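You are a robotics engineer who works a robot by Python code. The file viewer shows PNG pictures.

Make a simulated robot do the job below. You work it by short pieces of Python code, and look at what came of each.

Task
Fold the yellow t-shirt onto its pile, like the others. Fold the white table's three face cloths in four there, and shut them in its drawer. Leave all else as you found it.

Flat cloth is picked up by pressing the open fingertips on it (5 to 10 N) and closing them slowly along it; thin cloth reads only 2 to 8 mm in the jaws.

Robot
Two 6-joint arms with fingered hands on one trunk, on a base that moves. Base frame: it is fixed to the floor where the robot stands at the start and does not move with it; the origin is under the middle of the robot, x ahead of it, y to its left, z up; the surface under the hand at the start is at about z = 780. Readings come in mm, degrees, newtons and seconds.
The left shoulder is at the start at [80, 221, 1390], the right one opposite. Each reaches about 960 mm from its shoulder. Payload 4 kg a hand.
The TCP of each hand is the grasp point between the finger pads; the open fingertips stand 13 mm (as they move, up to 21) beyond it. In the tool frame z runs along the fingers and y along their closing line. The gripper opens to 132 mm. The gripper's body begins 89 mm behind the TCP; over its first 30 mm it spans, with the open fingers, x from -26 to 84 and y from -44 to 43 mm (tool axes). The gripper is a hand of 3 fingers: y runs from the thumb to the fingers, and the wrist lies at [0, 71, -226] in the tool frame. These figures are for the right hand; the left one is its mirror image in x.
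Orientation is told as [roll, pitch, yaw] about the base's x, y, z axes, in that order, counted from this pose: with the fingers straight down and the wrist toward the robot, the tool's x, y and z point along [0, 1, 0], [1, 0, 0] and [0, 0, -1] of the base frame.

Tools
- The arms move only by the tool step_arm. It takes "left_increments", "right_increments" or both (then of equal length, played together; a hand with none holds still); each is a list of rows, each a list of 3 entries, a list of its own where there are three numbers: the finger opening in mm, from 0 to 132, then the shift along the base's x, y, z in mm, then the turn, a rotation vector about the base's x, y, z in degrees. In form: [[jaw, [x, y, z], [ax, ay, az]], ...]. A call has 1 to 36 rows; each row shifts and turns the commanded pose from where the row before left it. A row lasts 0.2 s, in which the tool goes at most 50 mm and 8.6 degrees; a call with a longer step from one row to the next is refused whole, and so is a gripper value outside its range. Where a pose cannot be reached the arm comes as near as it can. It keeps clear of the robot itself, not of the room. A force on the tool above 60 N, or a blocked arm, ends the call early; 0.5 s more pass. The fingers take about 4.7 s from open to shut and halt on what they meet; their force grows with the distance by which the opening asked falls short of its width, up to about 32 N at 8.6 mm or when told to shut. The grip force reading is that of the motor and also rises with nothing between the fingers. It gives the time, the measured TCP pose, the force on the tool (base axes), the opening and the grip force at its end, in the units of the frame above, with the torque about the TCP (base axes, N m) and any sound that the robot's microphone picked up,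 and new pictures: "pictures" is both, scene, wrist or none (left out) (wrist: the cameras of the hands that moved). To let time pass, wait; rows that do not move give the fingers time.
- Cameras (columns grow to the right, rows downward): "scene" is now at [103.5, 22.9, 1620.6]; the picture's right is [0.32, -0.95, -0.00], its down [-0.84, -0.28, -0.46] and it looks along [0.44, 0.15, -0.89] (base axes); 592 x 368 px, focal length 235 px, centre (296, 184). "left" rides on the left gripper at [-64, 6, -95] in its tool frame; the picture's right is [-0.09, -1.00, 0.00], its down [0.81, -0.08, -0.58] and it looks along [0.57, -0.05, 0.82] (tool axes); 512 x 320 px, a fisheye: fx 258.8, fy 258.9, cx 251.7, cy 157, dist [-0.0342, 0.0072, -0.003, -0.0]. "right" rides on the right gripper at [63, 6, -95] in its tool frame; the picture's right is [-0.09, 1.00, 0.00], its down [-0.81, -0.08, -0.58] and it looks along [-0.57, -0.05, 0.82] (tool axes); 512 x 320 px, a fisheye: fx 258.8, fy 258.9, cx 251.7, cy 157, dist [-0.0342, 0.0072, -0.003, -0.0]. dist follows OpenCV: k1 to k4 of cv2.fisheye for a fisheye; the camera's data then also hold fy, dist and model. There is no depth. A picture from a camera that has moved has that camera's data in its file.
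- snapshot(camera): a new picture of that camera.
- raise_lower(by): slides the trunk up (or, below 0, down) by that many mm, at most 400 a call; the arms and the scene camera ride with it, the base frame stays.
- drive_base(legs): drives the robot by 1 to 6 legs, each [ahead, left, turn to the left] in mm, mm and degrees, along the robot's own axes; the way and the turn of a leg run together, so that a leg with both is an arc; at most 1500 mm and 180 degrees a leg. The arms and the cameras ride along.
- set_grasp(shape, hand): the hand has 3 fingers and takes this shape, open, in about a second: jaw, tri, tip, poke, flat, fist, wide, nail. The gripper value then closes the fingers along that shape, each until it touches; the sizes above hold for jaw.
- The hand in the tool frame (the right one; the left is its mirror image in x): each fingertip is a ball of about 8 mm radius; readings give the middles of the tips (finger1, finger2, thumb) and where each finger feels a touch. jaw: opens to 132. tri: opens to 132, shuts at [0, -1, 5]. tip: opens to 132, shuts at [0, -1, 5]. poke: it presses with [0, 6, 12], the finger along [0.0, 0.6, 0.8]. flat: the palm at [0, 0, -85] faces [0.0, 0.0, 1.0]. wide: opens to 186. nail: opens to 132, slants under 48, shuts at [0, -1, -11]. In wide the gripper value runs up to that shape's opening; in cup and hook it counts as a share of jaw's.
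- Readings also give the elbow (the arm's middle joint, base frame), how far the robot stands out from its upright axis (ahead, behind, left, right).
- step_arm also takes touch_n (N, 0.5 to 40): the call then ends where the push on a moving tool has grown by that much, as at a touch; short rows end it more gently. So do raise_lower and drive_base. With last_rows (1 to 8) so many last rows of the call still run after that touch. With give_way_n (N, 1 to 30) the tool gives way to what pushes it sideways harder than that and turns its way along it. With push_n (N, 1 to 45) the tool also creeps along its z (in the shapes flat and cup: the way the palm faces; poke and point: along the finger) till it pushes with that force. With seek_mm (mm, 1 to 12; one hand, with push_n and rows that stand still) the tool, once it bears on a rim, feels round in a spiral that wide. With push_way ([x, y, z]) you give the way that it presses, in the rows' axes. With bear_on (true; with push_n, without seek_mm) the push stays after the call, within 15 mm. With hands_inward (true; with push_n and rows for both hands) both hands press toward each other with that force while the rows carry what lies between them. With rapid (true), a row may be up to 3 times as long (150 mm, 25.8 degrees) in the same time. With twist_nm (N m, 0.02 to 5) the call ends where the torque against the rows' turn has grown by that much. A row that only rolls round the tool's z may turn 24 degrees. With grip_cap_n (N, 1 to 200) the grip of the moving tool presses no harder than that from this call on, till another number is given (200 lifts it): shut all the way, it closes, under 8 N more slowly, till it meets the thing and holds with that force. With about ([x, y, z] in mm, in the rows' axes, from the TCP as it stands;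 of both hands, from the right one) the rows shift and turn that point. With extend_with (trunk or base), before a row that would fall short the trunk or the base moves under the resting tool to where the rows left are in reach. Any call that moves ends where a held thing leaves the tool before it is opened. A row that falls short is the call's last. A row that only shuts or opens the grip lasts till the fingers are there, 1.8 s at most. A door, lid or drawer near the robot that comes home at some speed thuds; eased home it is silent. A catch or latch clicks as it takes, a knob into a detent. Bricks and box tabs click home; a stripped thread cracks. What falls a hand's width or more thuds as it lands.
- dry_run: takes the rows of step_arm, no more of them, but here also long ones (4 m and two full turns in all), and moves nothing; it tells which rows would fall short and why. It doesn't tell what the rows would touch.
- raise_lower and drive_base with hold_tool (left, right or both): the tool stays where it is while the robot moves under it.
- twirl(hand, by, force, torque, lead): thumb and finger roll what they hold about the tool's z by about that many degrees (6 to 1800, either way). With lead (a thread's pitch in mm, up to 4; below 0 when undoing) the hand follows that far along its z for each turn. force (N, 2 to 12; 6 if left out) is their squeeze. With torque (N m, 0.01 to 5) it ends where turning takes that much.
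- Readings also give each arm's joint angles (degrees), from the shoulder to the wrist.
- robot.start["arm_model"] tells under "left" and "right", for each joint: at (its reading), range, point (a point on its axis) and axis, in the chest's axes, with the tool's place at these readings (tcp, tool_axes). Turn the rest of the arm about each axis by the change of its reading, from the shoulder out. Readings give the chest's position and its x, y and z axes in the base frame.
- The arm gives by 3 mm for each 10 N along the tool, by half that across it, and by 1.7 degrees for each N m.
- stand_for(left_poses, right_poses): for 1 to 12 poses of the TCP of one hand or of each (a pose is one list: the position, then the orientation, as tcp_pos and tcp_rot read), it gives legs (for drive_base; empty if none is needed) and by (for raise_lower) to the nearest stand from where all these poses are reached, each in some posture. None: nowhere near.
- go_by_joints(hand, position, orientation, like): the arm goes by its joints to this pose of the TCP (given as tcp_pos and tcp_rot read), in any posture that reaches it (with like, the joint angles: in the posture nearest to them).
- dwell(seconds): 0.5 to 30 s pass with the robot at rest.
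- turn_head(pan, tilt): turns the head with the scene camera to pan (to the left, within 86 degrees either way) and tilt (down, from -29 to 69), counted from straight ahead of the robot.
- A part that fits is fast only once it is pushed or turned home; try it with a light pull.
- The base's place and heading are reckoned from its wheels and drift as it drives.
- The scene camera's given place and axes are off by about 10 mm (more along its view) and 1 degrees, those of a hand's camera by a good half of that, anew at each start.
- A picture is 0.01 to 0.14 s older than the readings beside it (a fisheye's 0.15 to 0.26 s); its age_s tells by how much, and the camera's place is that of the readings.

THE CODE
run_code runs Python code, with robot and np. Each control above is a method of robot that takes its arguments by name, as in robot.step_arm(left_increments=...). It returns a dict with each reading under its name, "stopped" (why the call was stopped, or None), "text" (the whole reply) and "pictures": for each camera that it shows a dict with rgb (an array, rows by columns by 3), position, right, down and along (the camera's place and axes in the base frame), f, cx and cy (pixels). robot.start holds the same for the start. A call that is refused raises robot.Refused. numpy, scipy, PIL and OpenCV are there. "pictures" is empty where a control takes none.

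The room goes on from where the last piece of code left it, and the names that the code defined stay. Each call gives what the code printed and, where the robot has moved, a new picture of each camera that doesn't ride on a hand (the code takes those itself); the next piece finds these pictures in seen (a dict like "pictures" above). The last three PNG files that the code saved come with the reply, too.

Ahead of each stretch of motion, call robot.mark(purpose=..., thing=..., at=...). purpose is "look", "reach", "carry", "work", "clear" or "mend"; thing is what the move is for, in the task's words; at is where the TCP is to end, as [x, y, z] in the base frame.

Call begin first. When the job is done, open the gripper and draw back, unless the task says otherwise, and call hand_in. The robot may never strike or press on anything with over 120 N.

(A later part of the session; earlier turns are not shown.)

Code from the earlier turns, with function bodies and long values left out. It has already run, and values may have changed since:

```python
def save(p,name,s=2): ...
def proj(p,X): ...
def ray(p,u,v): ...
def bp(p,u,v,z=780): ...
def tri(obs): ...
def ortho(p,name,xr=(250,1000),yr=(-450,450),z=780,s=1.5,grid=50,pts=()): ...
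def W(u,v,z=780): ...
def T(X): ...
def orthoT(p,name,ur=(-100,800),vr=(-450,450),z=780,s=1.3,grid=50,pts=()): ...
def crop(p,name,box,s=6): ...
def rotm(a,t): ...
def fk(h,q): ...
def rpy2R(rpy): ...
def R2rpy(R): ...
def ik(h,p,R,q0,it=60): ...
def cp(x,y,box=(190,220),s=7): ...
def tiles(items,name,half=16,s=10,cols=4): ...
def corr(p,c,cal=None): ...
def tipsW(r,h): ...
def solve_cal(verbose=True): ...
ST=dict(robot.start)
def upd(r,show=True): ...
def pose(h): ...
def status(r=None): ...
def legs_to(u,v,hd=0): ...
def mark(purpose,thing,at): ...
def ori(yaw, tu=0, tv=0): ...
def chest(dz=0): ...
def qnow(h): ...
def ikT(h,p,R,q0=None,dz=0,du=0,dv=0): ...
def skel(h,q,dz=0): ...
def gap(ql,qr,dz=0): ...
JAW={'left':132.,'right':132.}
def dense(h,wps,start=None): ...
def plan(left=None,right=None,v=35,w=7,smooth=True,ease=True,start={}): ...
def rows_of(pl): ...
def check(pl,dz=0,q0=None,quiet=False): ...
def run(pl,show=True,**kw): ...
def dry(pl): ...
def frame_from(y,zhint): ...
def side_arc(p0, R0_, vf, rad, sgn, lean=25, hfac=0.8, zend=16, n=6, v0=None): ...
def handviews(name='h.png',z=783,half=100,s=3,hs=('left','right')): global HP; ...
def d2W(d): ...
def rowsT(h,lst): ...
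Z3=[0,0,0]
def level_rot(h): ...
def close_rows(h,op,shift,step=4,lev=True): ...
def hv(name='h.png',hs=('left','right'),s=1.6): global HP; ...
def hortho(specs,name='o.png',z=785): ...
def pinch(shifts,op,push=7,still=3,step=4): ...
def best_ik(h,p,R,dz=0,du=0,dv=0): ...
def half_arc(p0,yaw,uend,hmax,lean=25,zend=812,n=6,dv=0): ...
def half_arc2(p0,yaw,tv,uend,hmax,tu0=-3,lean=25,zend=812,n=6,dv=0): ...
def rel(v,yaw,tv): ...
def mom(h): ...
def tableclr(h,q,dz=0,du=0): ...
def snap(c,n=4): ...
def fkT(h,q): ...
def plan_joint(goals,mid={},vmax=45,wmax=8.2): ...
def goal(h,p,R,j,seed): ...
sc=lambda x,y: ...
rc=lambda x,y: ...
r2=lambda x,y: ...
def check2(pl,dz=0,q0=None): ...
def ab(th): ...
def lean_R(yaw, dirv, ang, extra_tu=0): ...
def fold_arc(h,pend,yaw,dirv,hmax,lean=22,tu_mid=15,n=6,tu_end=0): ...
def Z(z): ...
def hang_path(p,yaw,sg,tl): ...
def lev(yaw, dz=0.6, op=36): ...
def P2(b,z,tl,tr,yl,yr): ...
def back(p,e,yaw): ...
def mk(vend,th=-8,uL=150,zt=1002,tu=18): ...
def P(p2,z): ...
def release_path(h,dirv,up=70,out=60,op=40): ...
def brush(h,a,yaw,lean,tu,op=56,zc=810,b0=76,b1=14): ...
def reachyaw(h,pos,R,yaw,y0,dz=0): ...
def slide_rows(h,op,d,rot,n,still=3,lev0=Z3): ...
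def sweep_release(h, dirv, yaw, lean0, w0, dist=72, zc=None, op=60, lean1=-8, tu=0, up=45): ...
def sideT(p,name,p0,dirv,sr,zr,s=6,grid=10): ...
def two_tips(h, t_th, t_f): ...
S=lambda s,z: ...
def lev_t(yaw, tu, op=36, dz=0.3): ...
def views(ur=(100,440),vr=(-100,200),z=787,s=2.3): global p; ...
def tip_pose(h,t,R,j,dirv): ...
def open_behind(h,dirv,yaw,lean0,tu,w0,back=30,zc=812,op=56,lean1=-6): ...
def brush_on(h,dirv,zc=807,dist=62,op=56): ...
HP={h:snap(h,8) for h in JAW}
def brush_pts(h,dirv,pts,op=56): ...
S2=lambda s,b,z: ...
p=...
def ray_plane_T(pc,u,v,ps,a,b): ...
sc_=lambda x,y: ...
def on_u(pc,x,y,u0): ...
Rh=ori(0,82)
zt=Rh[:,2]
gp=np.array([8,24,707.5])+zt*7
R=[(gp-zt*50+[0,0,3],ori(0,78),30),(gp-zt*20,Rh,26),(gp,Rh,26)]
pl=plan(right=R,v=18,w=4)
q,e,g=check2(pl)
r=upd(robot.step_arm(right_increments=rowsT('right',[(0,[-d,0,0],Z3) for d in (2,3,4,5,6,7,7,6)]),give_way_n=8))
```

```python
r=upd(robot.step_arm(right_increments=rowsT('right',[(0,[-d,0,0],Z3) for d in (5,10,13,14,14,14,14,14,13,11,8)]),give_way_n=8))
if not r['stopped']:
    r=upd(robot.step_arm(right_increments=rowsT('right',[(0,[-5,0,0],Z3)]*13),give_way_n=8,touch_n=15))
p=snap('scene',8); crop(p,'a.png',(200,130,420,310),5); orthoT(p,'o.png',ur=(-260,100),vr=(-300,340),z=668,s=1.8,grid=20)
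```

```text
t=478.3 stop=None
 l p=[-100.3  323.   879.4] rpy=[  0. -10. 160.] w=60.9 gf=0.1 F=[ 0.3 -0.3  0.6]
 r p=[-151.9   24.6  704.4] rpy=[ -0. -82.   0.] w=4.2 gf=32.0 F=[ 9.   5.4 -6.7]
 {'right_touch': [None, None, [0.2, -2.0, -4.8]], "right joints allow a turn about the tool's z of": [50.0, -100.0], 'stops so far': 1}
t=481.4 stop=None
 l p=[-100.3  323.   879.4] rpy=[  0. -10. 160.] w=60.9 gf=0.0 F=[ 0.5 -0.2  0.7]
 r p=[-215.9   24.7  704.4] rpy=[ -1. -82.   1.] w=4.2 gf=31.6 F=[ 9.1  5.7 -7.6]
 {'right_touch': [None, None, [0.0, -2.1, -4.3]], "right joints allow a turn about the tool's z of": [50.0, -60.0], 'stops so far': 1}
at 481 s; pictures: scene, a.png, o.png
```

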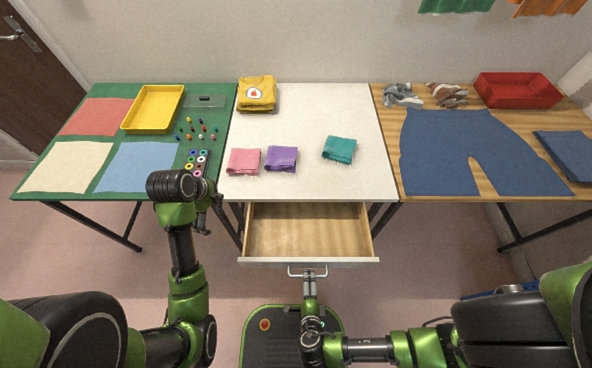

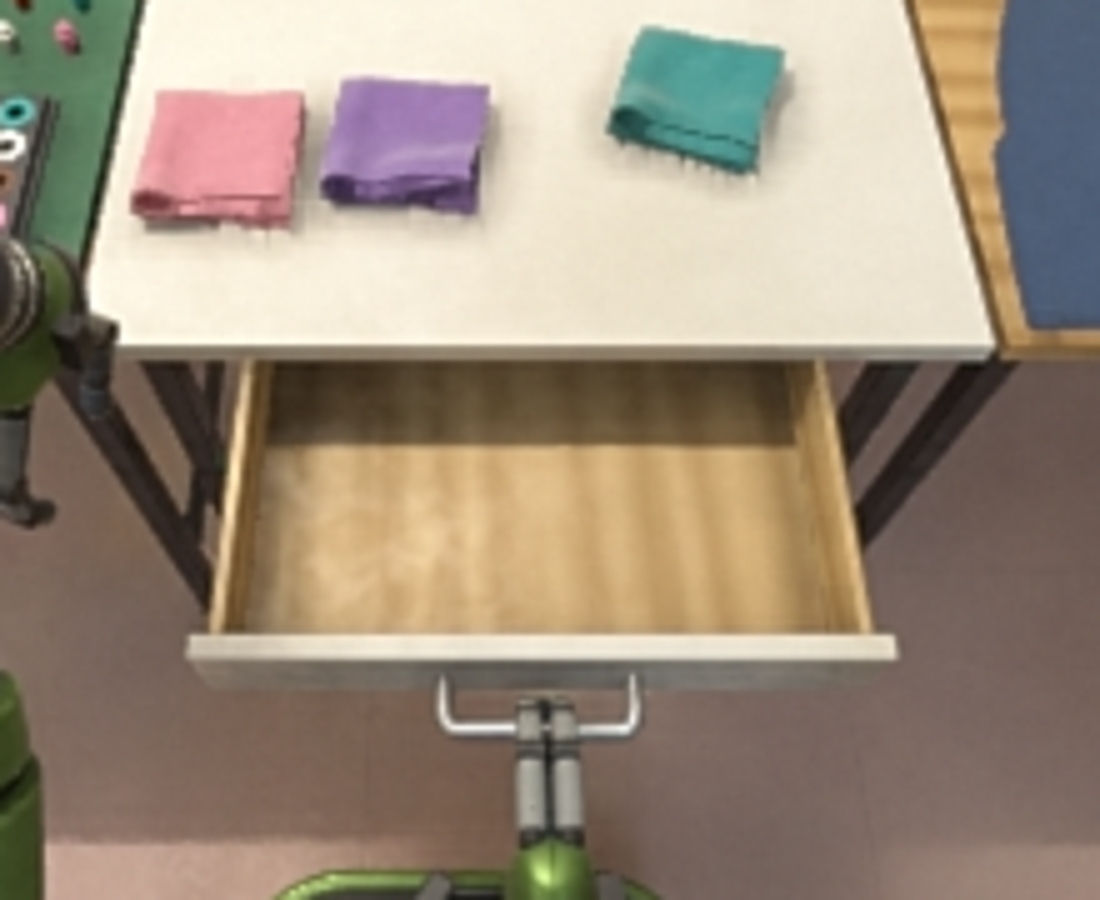

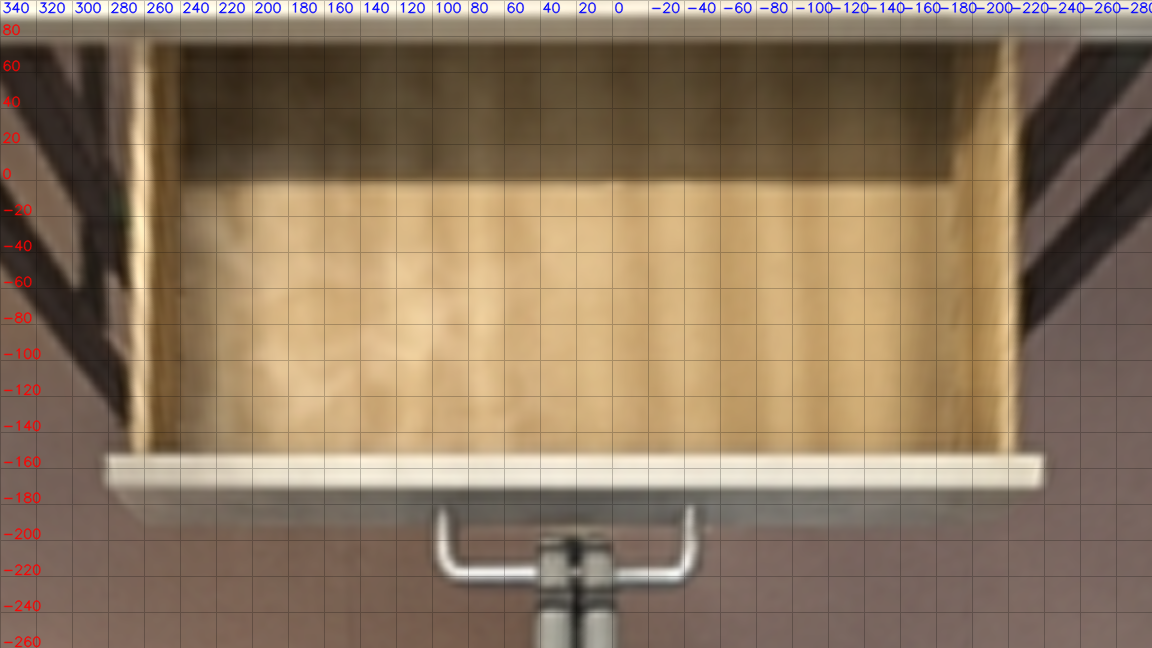

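```python
orthoT(p,'o2.png',ur=(60,380),vr=(-240,380),z=803,s=2,grid=20)
JAW['left']=61.
c=np.array([186,274.]); Rq=lev(88,dz=0,op=66)
L=[(P([0,305],885),ori(135,0),63),(P(c+[-30,4],868),ori(98,2),66),(P(c,842),Rq,66),(P(c,824),Rq,66)]
pl=plan(left=L,v=38,w=7.5); q,e,g=check2(pl)
if e<3 and g>10:
    mark('reach','pink face cloth',P(c,803)); run(pl); handviews('h.png',z=805,half=100,s=3.5,hs=('left',)); print([T(x).round(1) for x in tipsW(ST,'left')])
```

```text
rows 13 {'left': {'err': np.float64(0.3), 'margin': 12, 'dq': 12, 'q': [4.0, 41.0, 58.0, 40.0, -100.0, 91.0]}} gap 185 umax 273
  table clearance 115
t=485.3 stop=None
 l p=[185.9 273.5 824.6] rpy=[-0. -1. 88.] w=65.5 gf=0.0 F=[1.1 0.3 0. ]
 r p=[-216.2   24.6  704.4] rpy=[ -1. -82.   1.] w=4.2 gf=31.9 F=[ 8.8  5.8 -7.3]
 {'right_touch': [None, None, [0.3, -2.3, -5.2]], "left joints allow a turn about the tool's z of": [30.0, -80.0], 'stops so far': 1}
[array([199.1, 313.3, 820. ]), array([175.4, 315. , 820.1]), array([184.9, 231.3, 818.5])]
at 485 s; pictures: scene, o2.png, h.png
```

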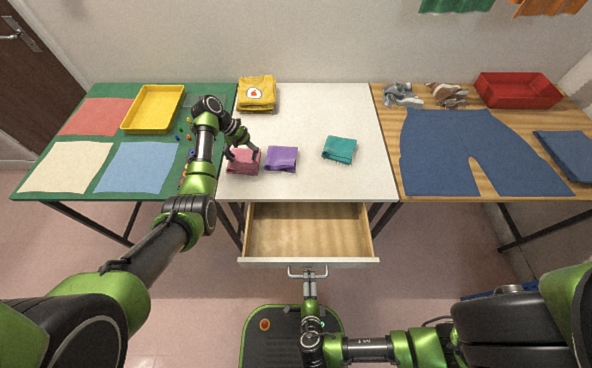

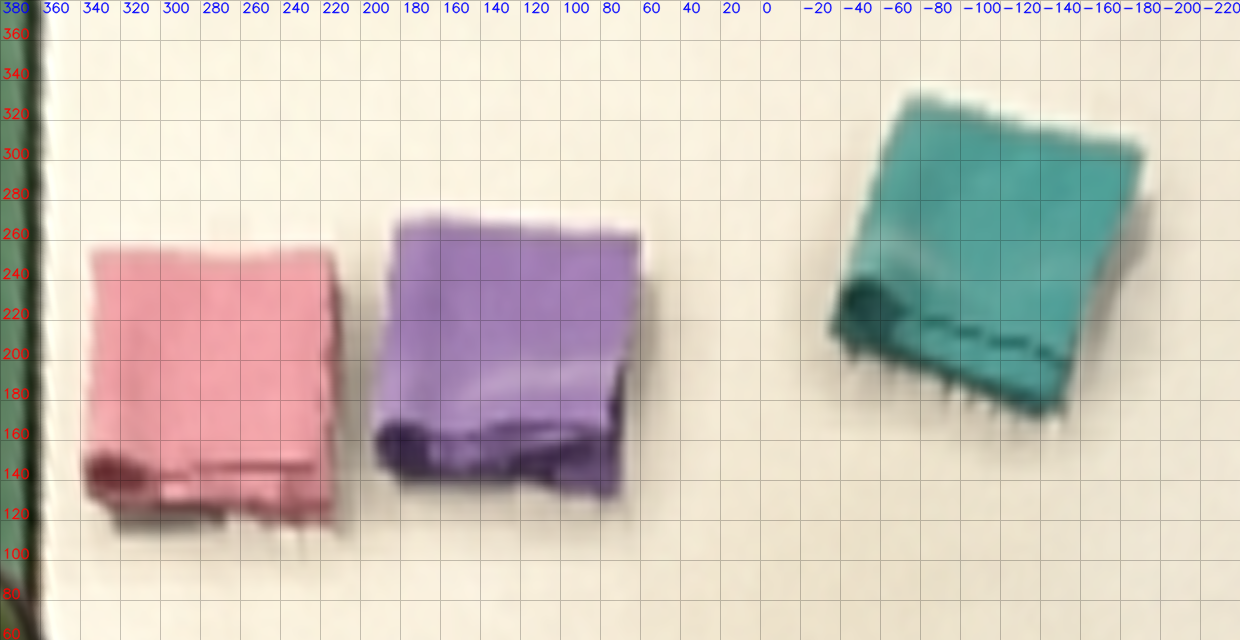

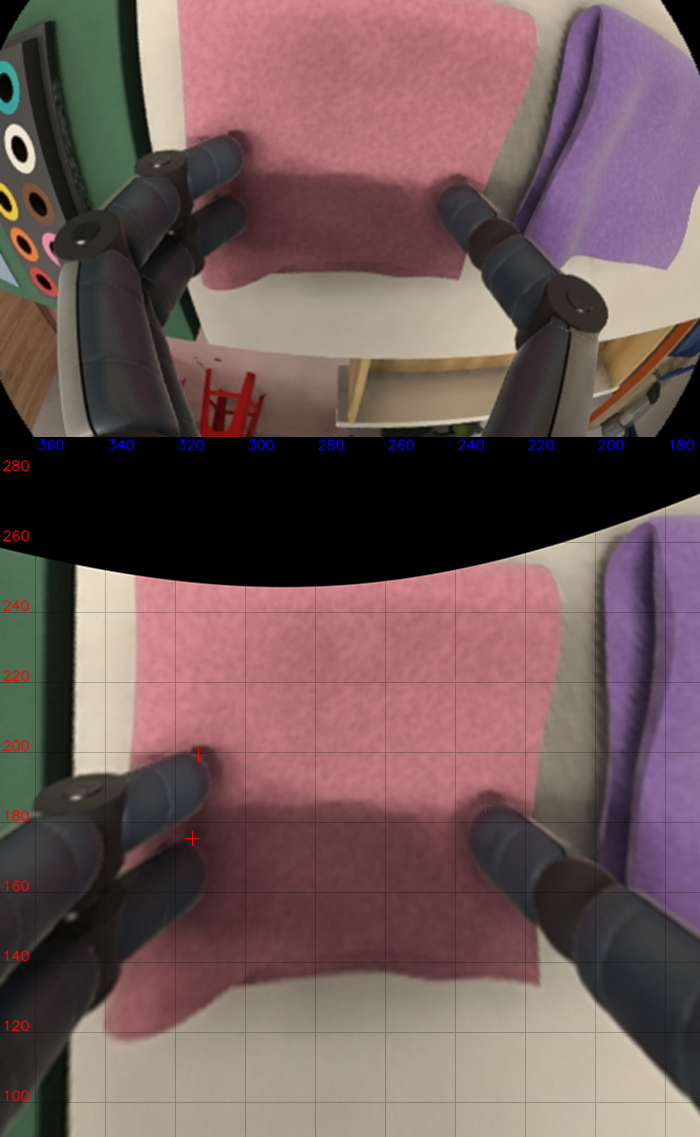

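```python
rows=rowsT('left',[(66,[0,2,-8],Z3),(66,[0,0,-6],Z3),(66,[0,0,-2],Z3)]); upd(robot.step_arm(left_increments=rows),show=False)
rows=rowsT('left',[(66,Z3,Z3)]*4)+close_rows('left',66,(0,0),5,lev=False)
r=upd(robot.step_arm(left_increments=rows,push_n=8)); JAW['left']=0.; print(ST['left_fingertips'])
handviews('h.png',z=800,half=100,s=3.5,hs=('left',)); p=snap('scene',8); crop(p,'a.png',(205,120,315,200),9)
```

```text
t=493.6 stop=None
 l p=[187.1 275.5 803.9] rpy=[-0. -1. 88.] w=21.3 gf=32.1 F=[1.1 1.3 8.3]
 r p=[-216.2   24.6  704.5] rpy=[ -1. -82.   1.] w=4.2 gf=32.1 F=[ 9.6  5.9 -7.7]
 {'left_mean force': [1.42, 0.49, 6.98], 'right_mean force': [10.67, 2.71, -7.49], 'right_touch': [None, None, [-0.2, -3.1, -4.9]], "left joints allow a turn about the tool's z of": [50.0, -80.0], 'stops so far': 1}
[[-12.0, 15.6, 4.7], [12.2, 15.6, 4.3], [0.5, -13.2, 0.6]]
at 494 s; pictures: scene, h.png, a.png
```

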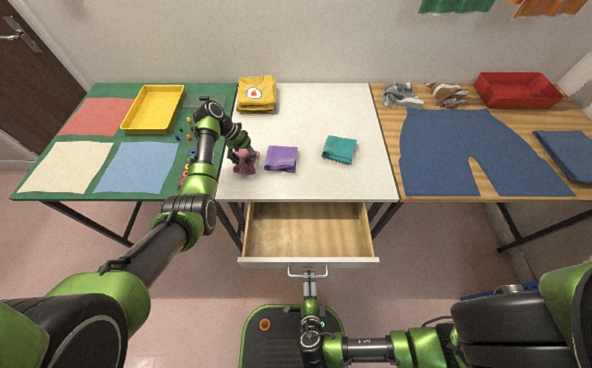

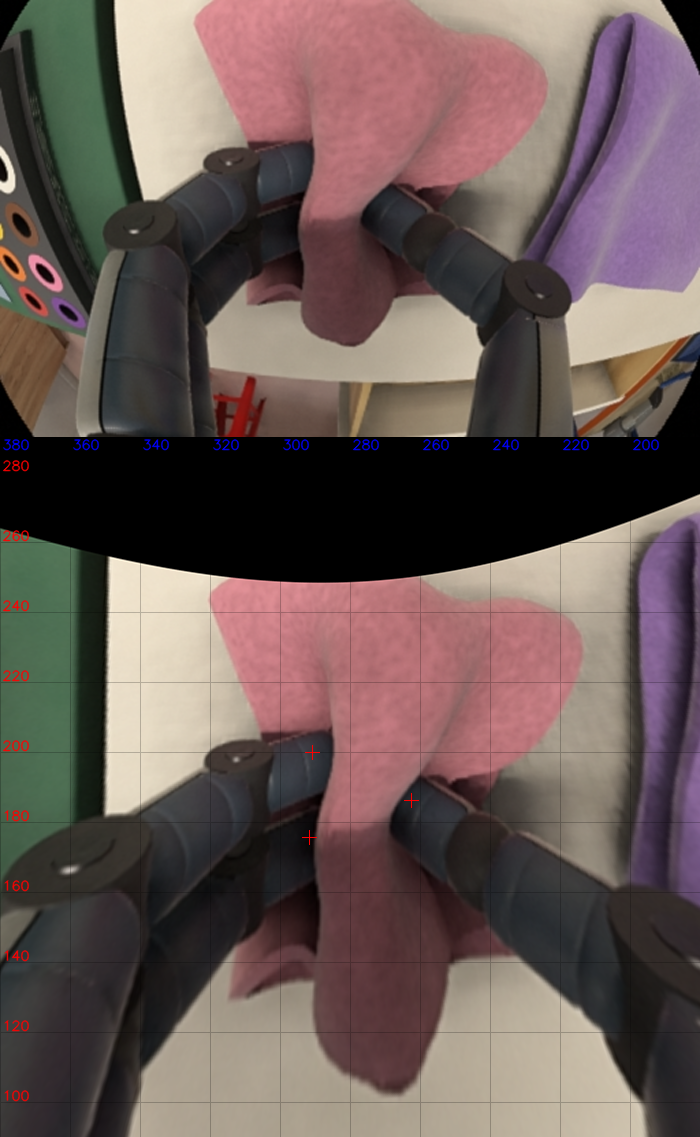

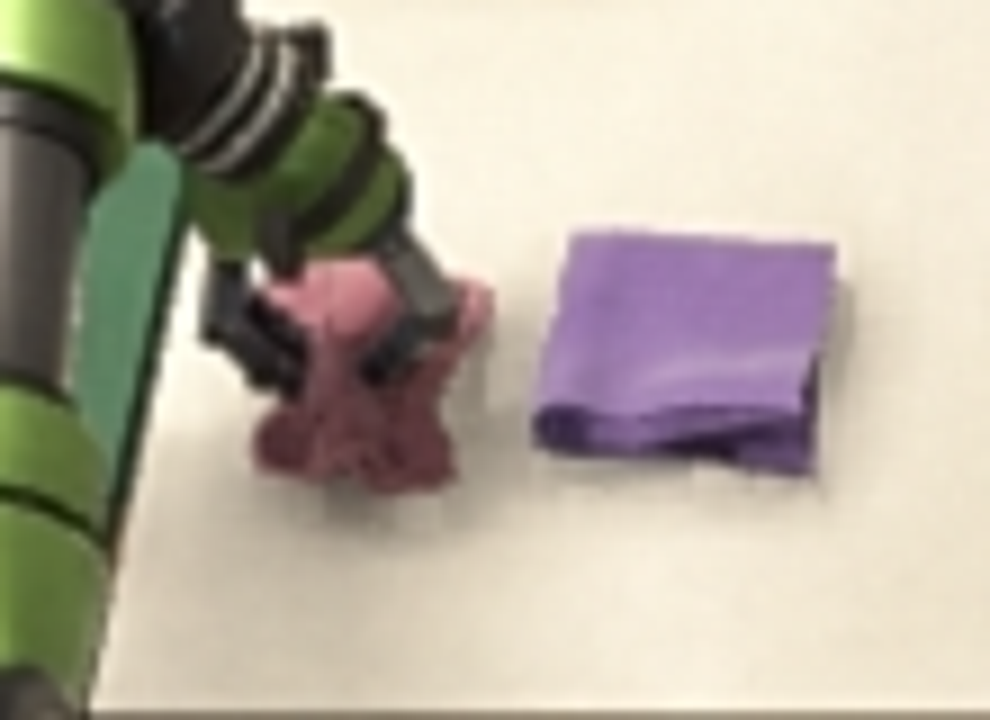

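```python
p0=pose('left')[0]
L=[(p0+[-2,0,25],None,None),(P([150,262],865),ori(89,2),None),(P([90,240],875),ori(90,4),None)]
pl=plan(left=L,v=20); q,e,g=check2(pl)
if e<3 and g>10:
    mark('carry','pink face cloth',(-78,158,695)); run(pl); hv(hs=('left',),s=2); p=snap('scene',8); crop(p,'a.png',(205,120,315,200),9)
```

```text
rows 10 {'left': {'err': np.float64(0.3), 'margin': 5, 'dq': 6, 'q': [1.0, 23.0, 96.0, 43.0, -110.0, 106.0]}} gap 243 umax 274
  table clearance 102
t=496.8 stop=None
 l p=[ 89.1 240.4 871.1] rpy=[-4.  0. 90.] w=21.0 gf=32.1 F=[1.5 0.6 0.2]
 r p=[-216.    24.5  704.5] rpy=[ -1. -82.   1.] w=4.2 gf=31.4 F=[ 8.9  5.9 -7.2]
 {'right_touch': [None, None, [-0.1, -2.4, -4.8]], "left joints allow a turn about the tool's z of": [10.0, -70.0], 'stops so far': 1}
at 499 s; pictures: scene, h.png, a.png
```

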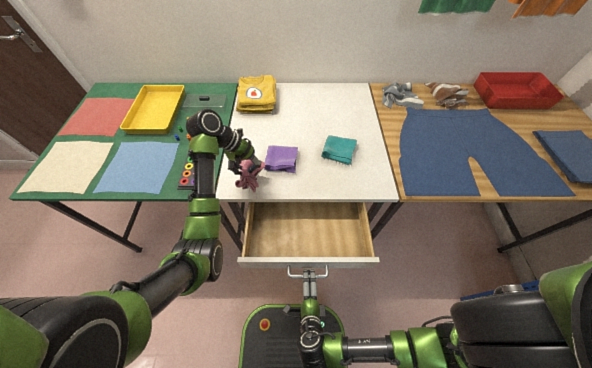

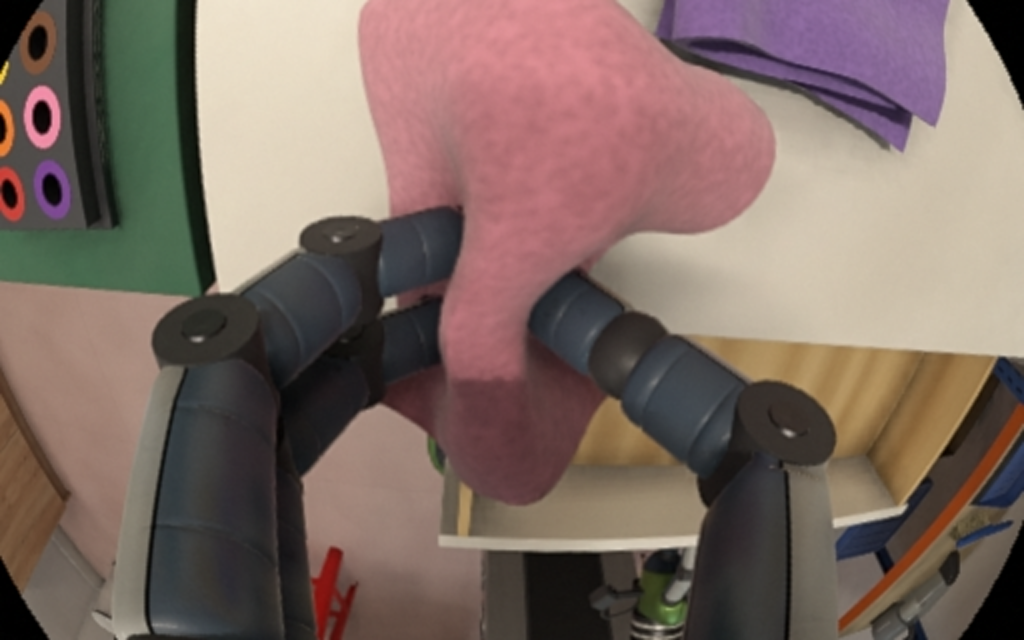

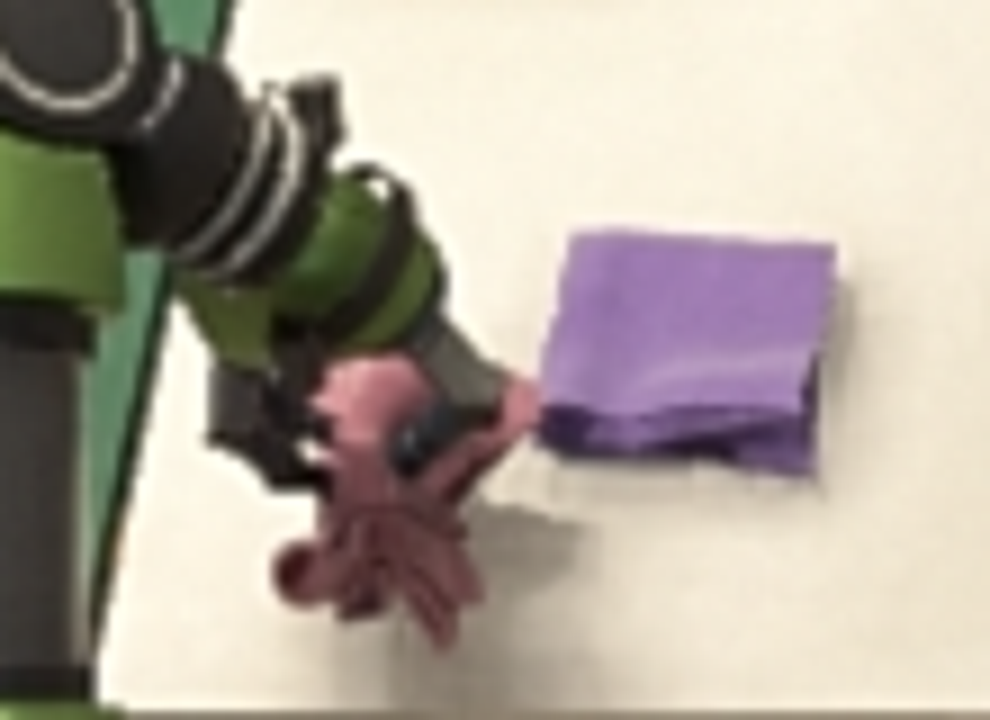

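```python
L=[(P([-20,195],868),ori(91,7),None),(P([-76,165],825),ori(90,5),None),(P([-82,159],770),ori(89,1),None),(P([-82,158],726),lev(88,dz=0,op=66),None)]
pl=plan(left=L,v=24); q,e,g=check(pl)
if e<3 and g>10:
    run(pl); hv(s=1.6); p=snap('scene',8); crop(p,'a.png',(225,170,345,270),8)
```

```text
rows 15 {'left': {'err': np.float64(0.1), 'margin': 5, 'dq': 5, 'q': [-12.0, -4.0, 106.0, 38.0, -93.0, 106.0]}} gap 128 umax 161
t=502.3 stop=None
 l p=[-82.8 157.9 726.4] rpy=[-0. -1. 88.] w=21.0 gf=32.0 F=[ 1.5  0.5 -0.1]
 r p=[-216.1   24.5  704.5] rpy=[ -1. -82.   1.] w=4.2 gf=31.6 F=[ 9.2  6.  -7. ]
 {'right_touch': [None, None, [-0.7, -2.4, -4.9]], "left joints allow a turn about the tool's z of": [30.0, -60.0], 'stops so far': 1}
at 502 s; pictures: scene, h.png, a.png
```

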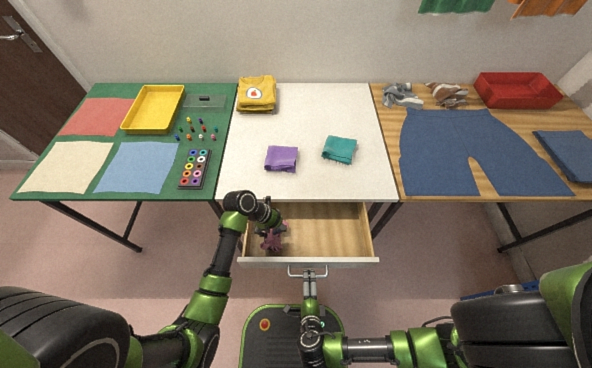

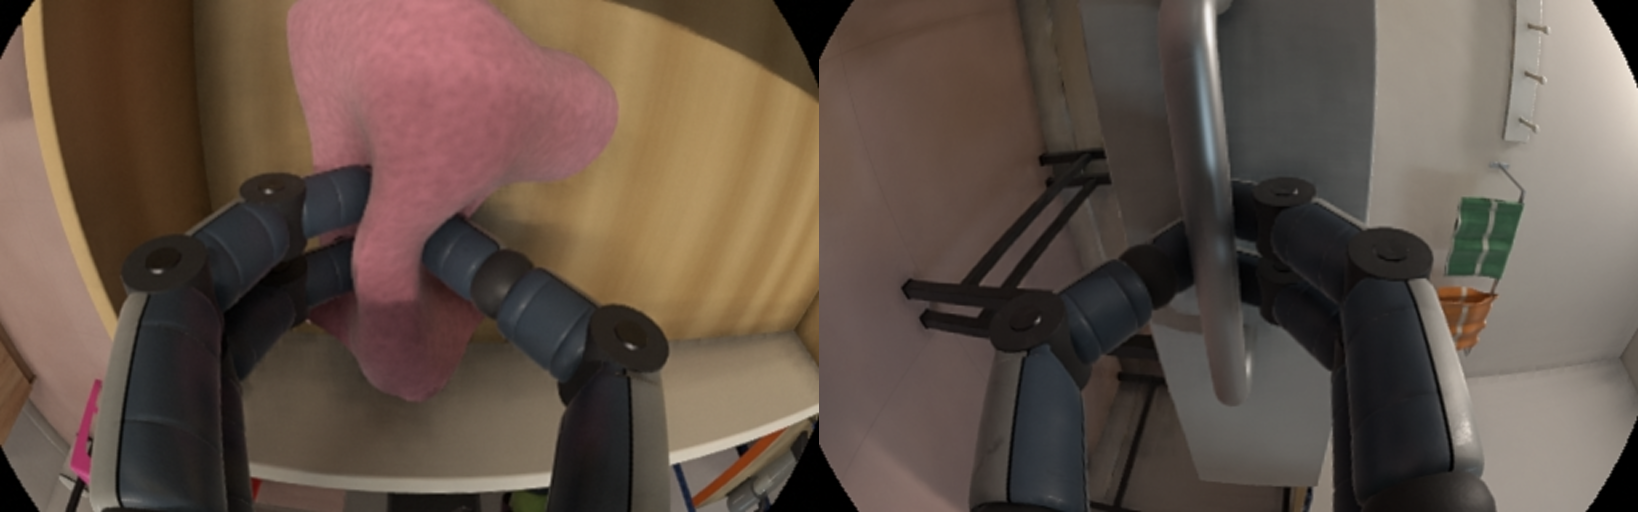

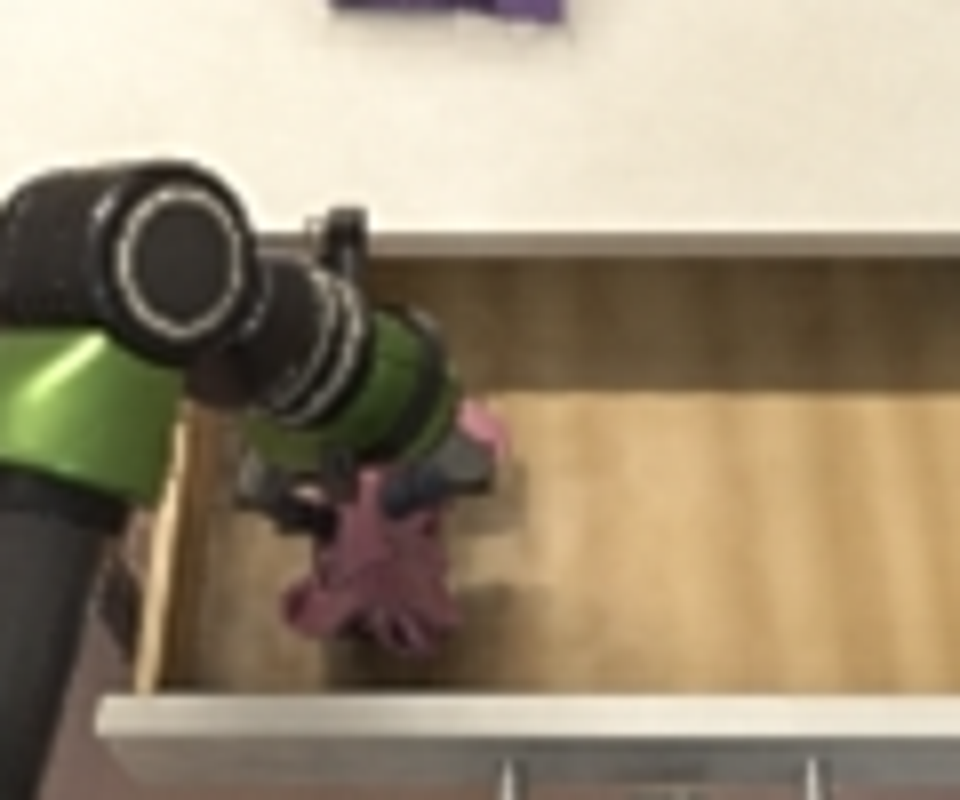

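```python
sc2=lambda x,y:(225+x/8-0.5,170+y/8-0.5)
for x,y in ((196,50),(207,170)): print('floor/left wall',ray_plane_T(HP['left'],x/1.6-.2,y/1.6-.2,p,sc2(212,480),sc2(190,680)).round(1))
for x,y in ((700,32),(800,85)): print('shadow line',ray_plane_T(HP['left'],x/1.6-.2,y/1.6-.2,p,sc2(520,392),sc2(940,394)).round(1))
for x,y in ((720,338),(790,333)): print('floor/front',on_u(HP['left'],x/1.6*2,y/1.6*2,-173).round(1))
crop(p,'a.png',(250,215,295,260),20)
```

```text
floor/left wall [-37.9 241.7 666.6]
floor/left wall [-90.4 241.5 668.6]
shadow line [ -8.7  50.4 685.4]
shadow line [ -8.7 -25.3 684.9]
floor/front [-173.   -56.9  682.9]
floor/front [-173.  -151.5  686.1]
at 502 s; pictures: a.png
```

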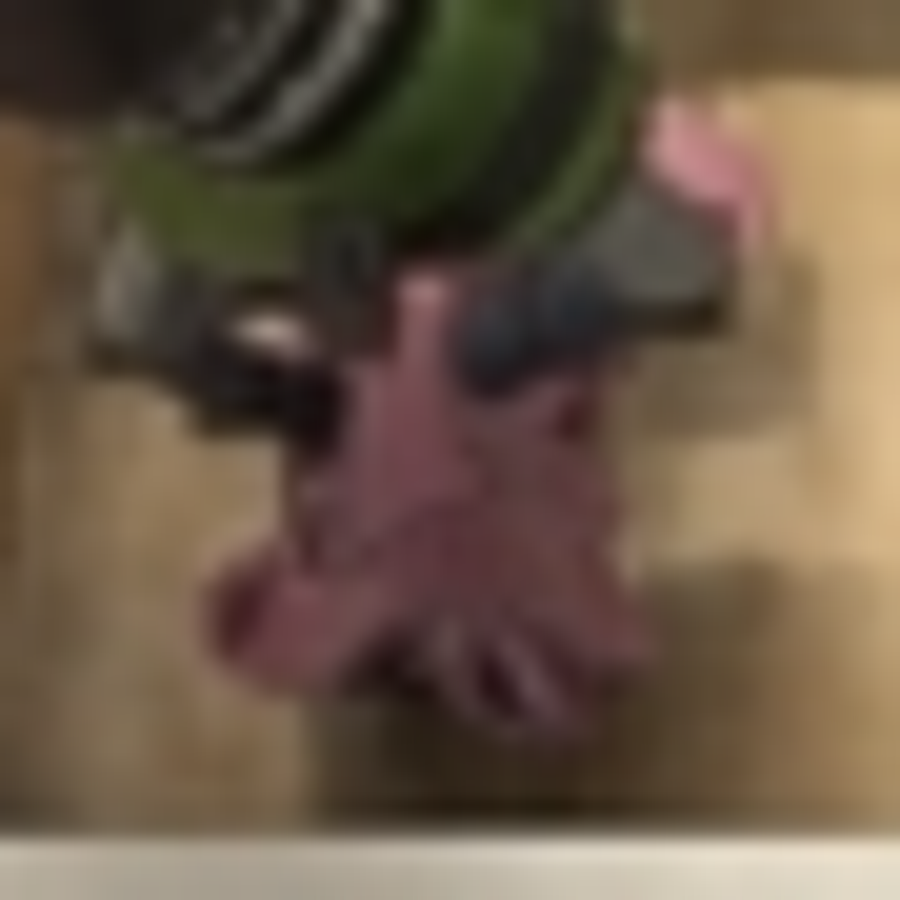

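```python
upd(robot.step_arm(left_increments=rowsT('left',[(0,[0,0,-d],Z3) for d in (4,5,4)])),show=False)
r=upd(robot.step_arm(left_increments=rowsT('left',[(0,Z3,Z3)]*5),push_n=4))
hv(hs=('left',),s=2); p=snap('scene',8); crop(p,'a.png',(245,210,300,260),16)
```

```text
t=504.5 stop=None
 l p=[-82.2 158.1 711.3] rpy=[-0. -1. 88.] w=21.0 gf=32.3 F=[1.1 0.8 0.7]
 r p=[-216.1   24.5  704.5] rpy=[ -1. -82.   1.] w=4.2 gf=31.8 F=[ 9.   6.1 -7. ]
 {'left_mean force': [1.4, 0.36, 0.59], 'right_mean force': [10.5, 2.84, -7.15], 'right_touch': [None, None, [-0.1, -1.6, -5.4]], "left joints allow a turn about the tool's z of": [40.0, -60.0], 'stops so far': 1}
at 504 s; pictures: scene, h.png, a.png
```

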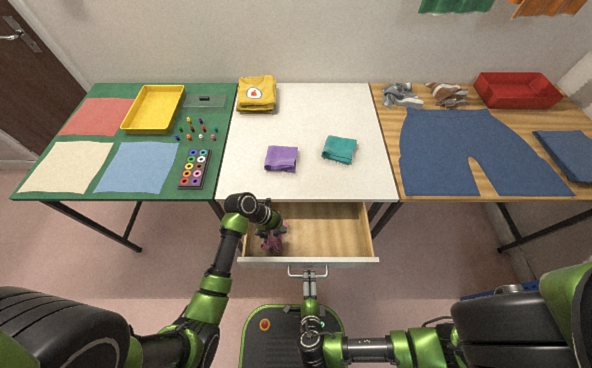

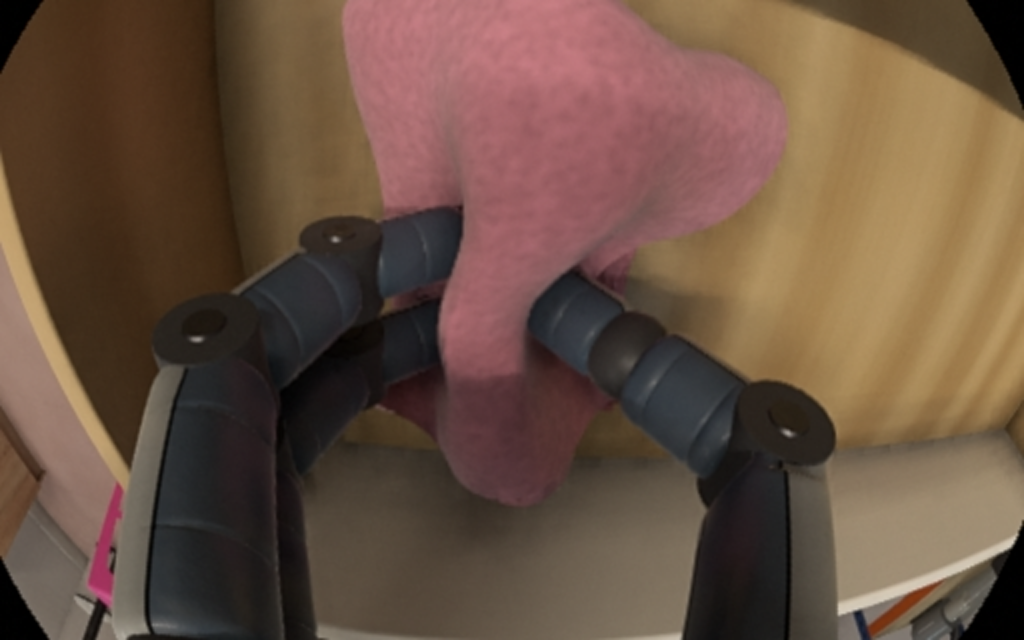

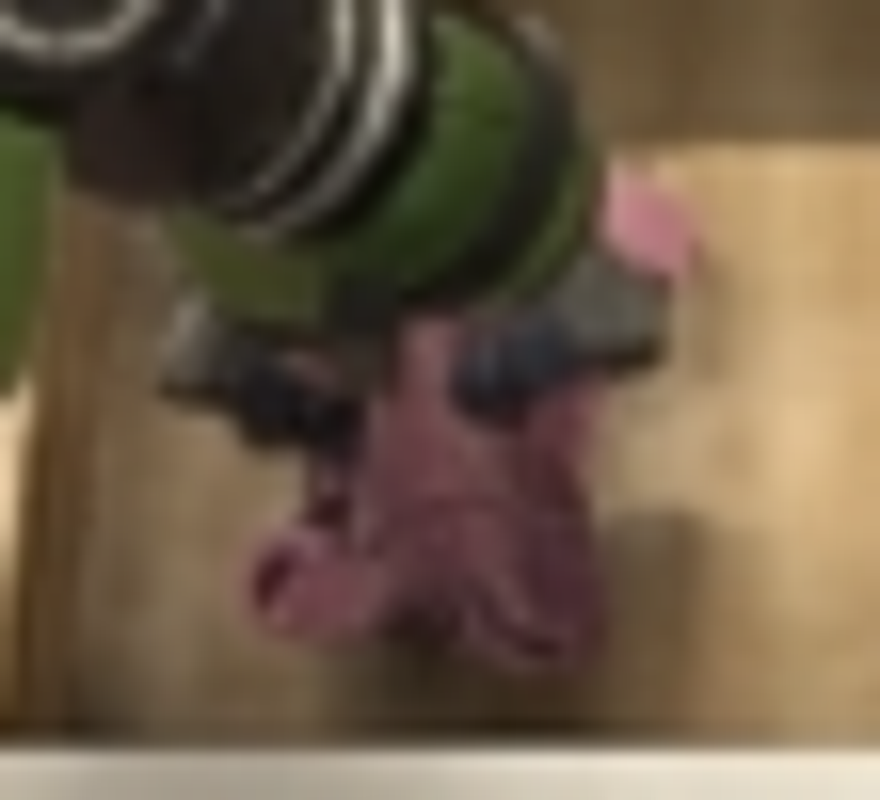

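```python
r=upd(robot.step_arm(left_increments=rowsT('left',[(0,[0,0,-2.5],Z3)]*6),touch_n=3))
hv(hs=('left',),s=2); p=snap('scene',8); crop(p,'a.png',(245,210,300,260),16)
```

```text
t=505.6 stop=stopped in row 3 (left hand): the force on the tool changed by as much as was asked; the commanded pose now lies on the row's line, as far along as the tool got
 l p=[-81.8 157.2 708.8] rpy=[-0. -1. 88.] w=21.0 gf=31.9 F=[1.6 0.6 1.8]
 r p=[-215.2   24.3  703.5] rpy=[ -1. -82.   1.] w=3.1 gf=32.0 F=[ 4.9  4.  -3.1]
 {'right_touch': [None, None, [0.4, -1.3, -3.2]], "left joints allow a turn about the tool's z of": [40.0, -60.0], 'stops so far': 1, 'stopped in row 3 (left hand)': "the force on the tool changed by as much as was asked; the commanded pose now lies on the row's line, as far along as the tool got"}
at 506 s; pictures: scene, h.png, a.png
```

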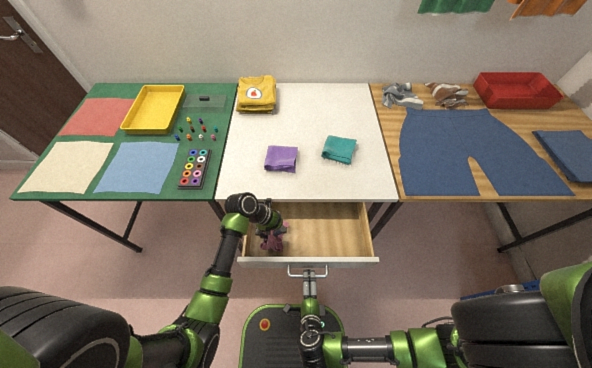

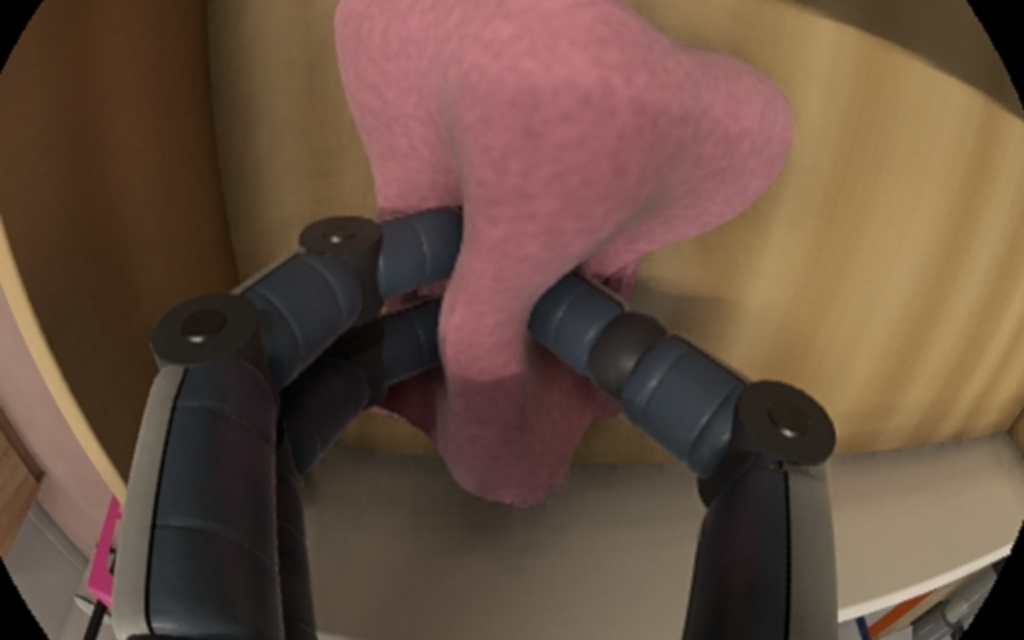

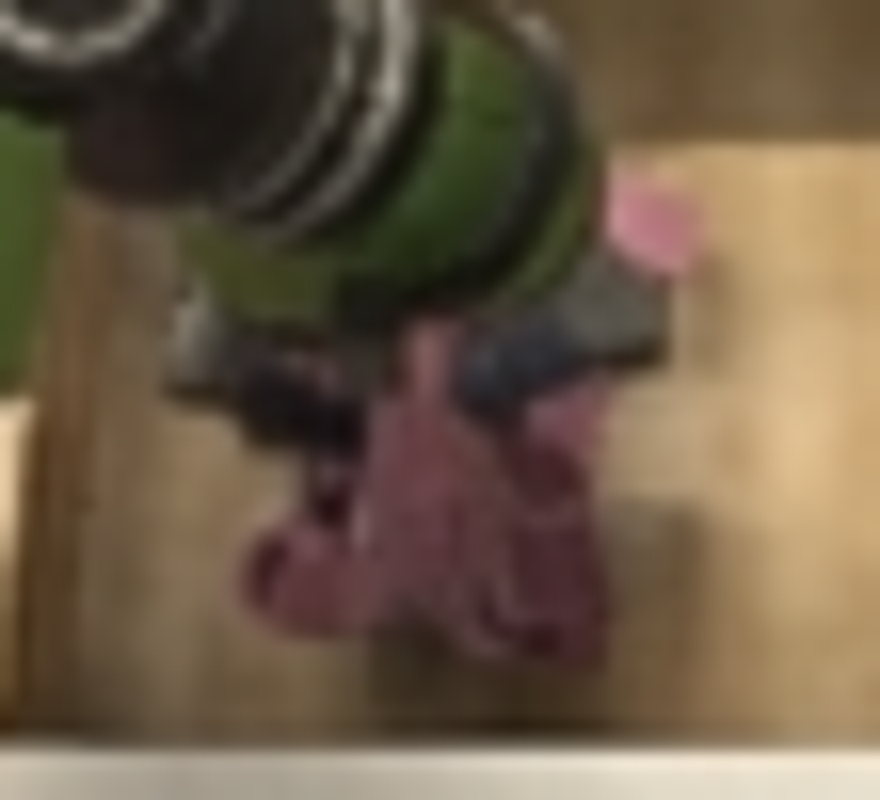

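```python
mark('clear','pink face cloth',(-82,158,703))
r=upd(robot.step_arm(left_increments=rowsT('left',[(j,Z3,Z3) for j in (20,24,28,32,36,40,44,48,52,56,60,64,68,70)]),push_n=5)); JAW['left']=70.
hv(hs=('left',),s=2); p=snap('scene',8); crop(p,'a.png',(245,210,300,260),16); print([T(x).round(1) for x in tipsW(ST,'left')])
```

```text
t=509.9 stop=None
 l p=[-82.4 156.9 702.7] rpy=[-0. -0. 88.] w=65.1 gf=8.9 F=[ 1.1 -0.1  2.8]
 r p=[-215.    24.1  703.8] rpy=[ -1. -82.   1.] w=0.7 gf=31.3 F=[ 6.2  2.7 -3.1]
 {'left_mean force': [1.39, 0.38, 1.92], 'right_mean force': [6.11, 0.94, -3.02], "left joints allow a turn about the tool's z of": [40.0, -60.0], 'stops so far': 1}
[array([-69.5, 194.1, 698.5]), array([-92.8, 196.2, 698. ]), array([-83.4, 114.2, 698.7])]
at 511 s; pictures: scene, h.png, a.png
```

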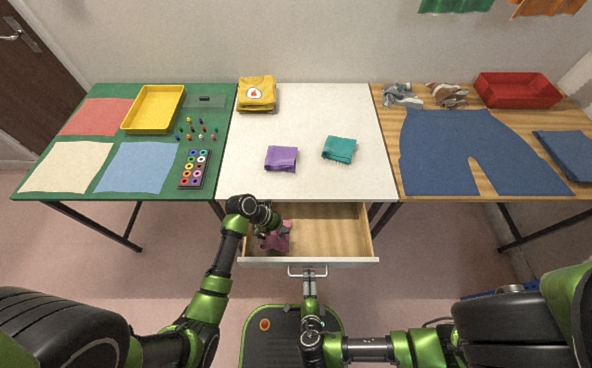

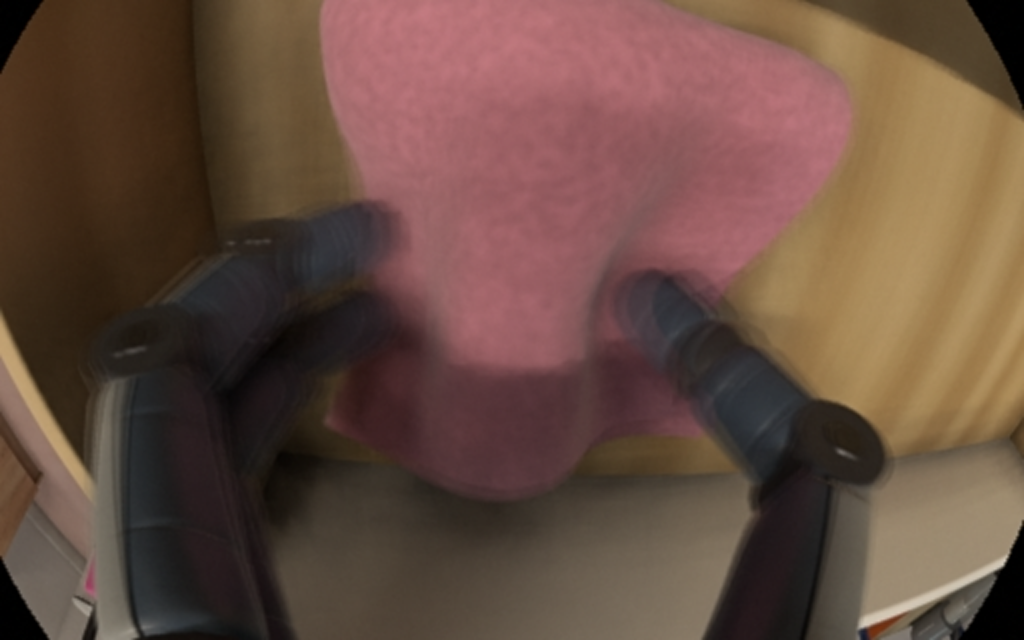

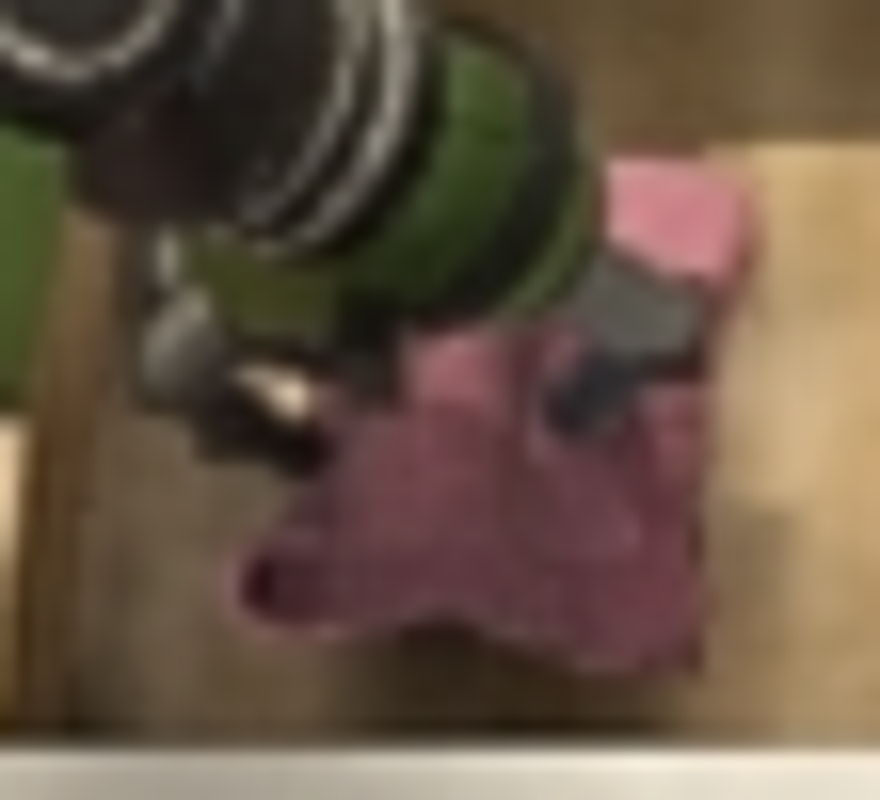

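```python
HP['left']=snap('left',6); save(HP['left'],'h.png',2); orthoT(HP['left'],'o.png',ur=(-180,0),vr=(60,260),z=700,s=4,grid=20); p=snap('scene',8); crop(p,'a.png',(245,210,300,260),16)
```

```text
at 511 s; pictures: h.png, o.png, a.png
```

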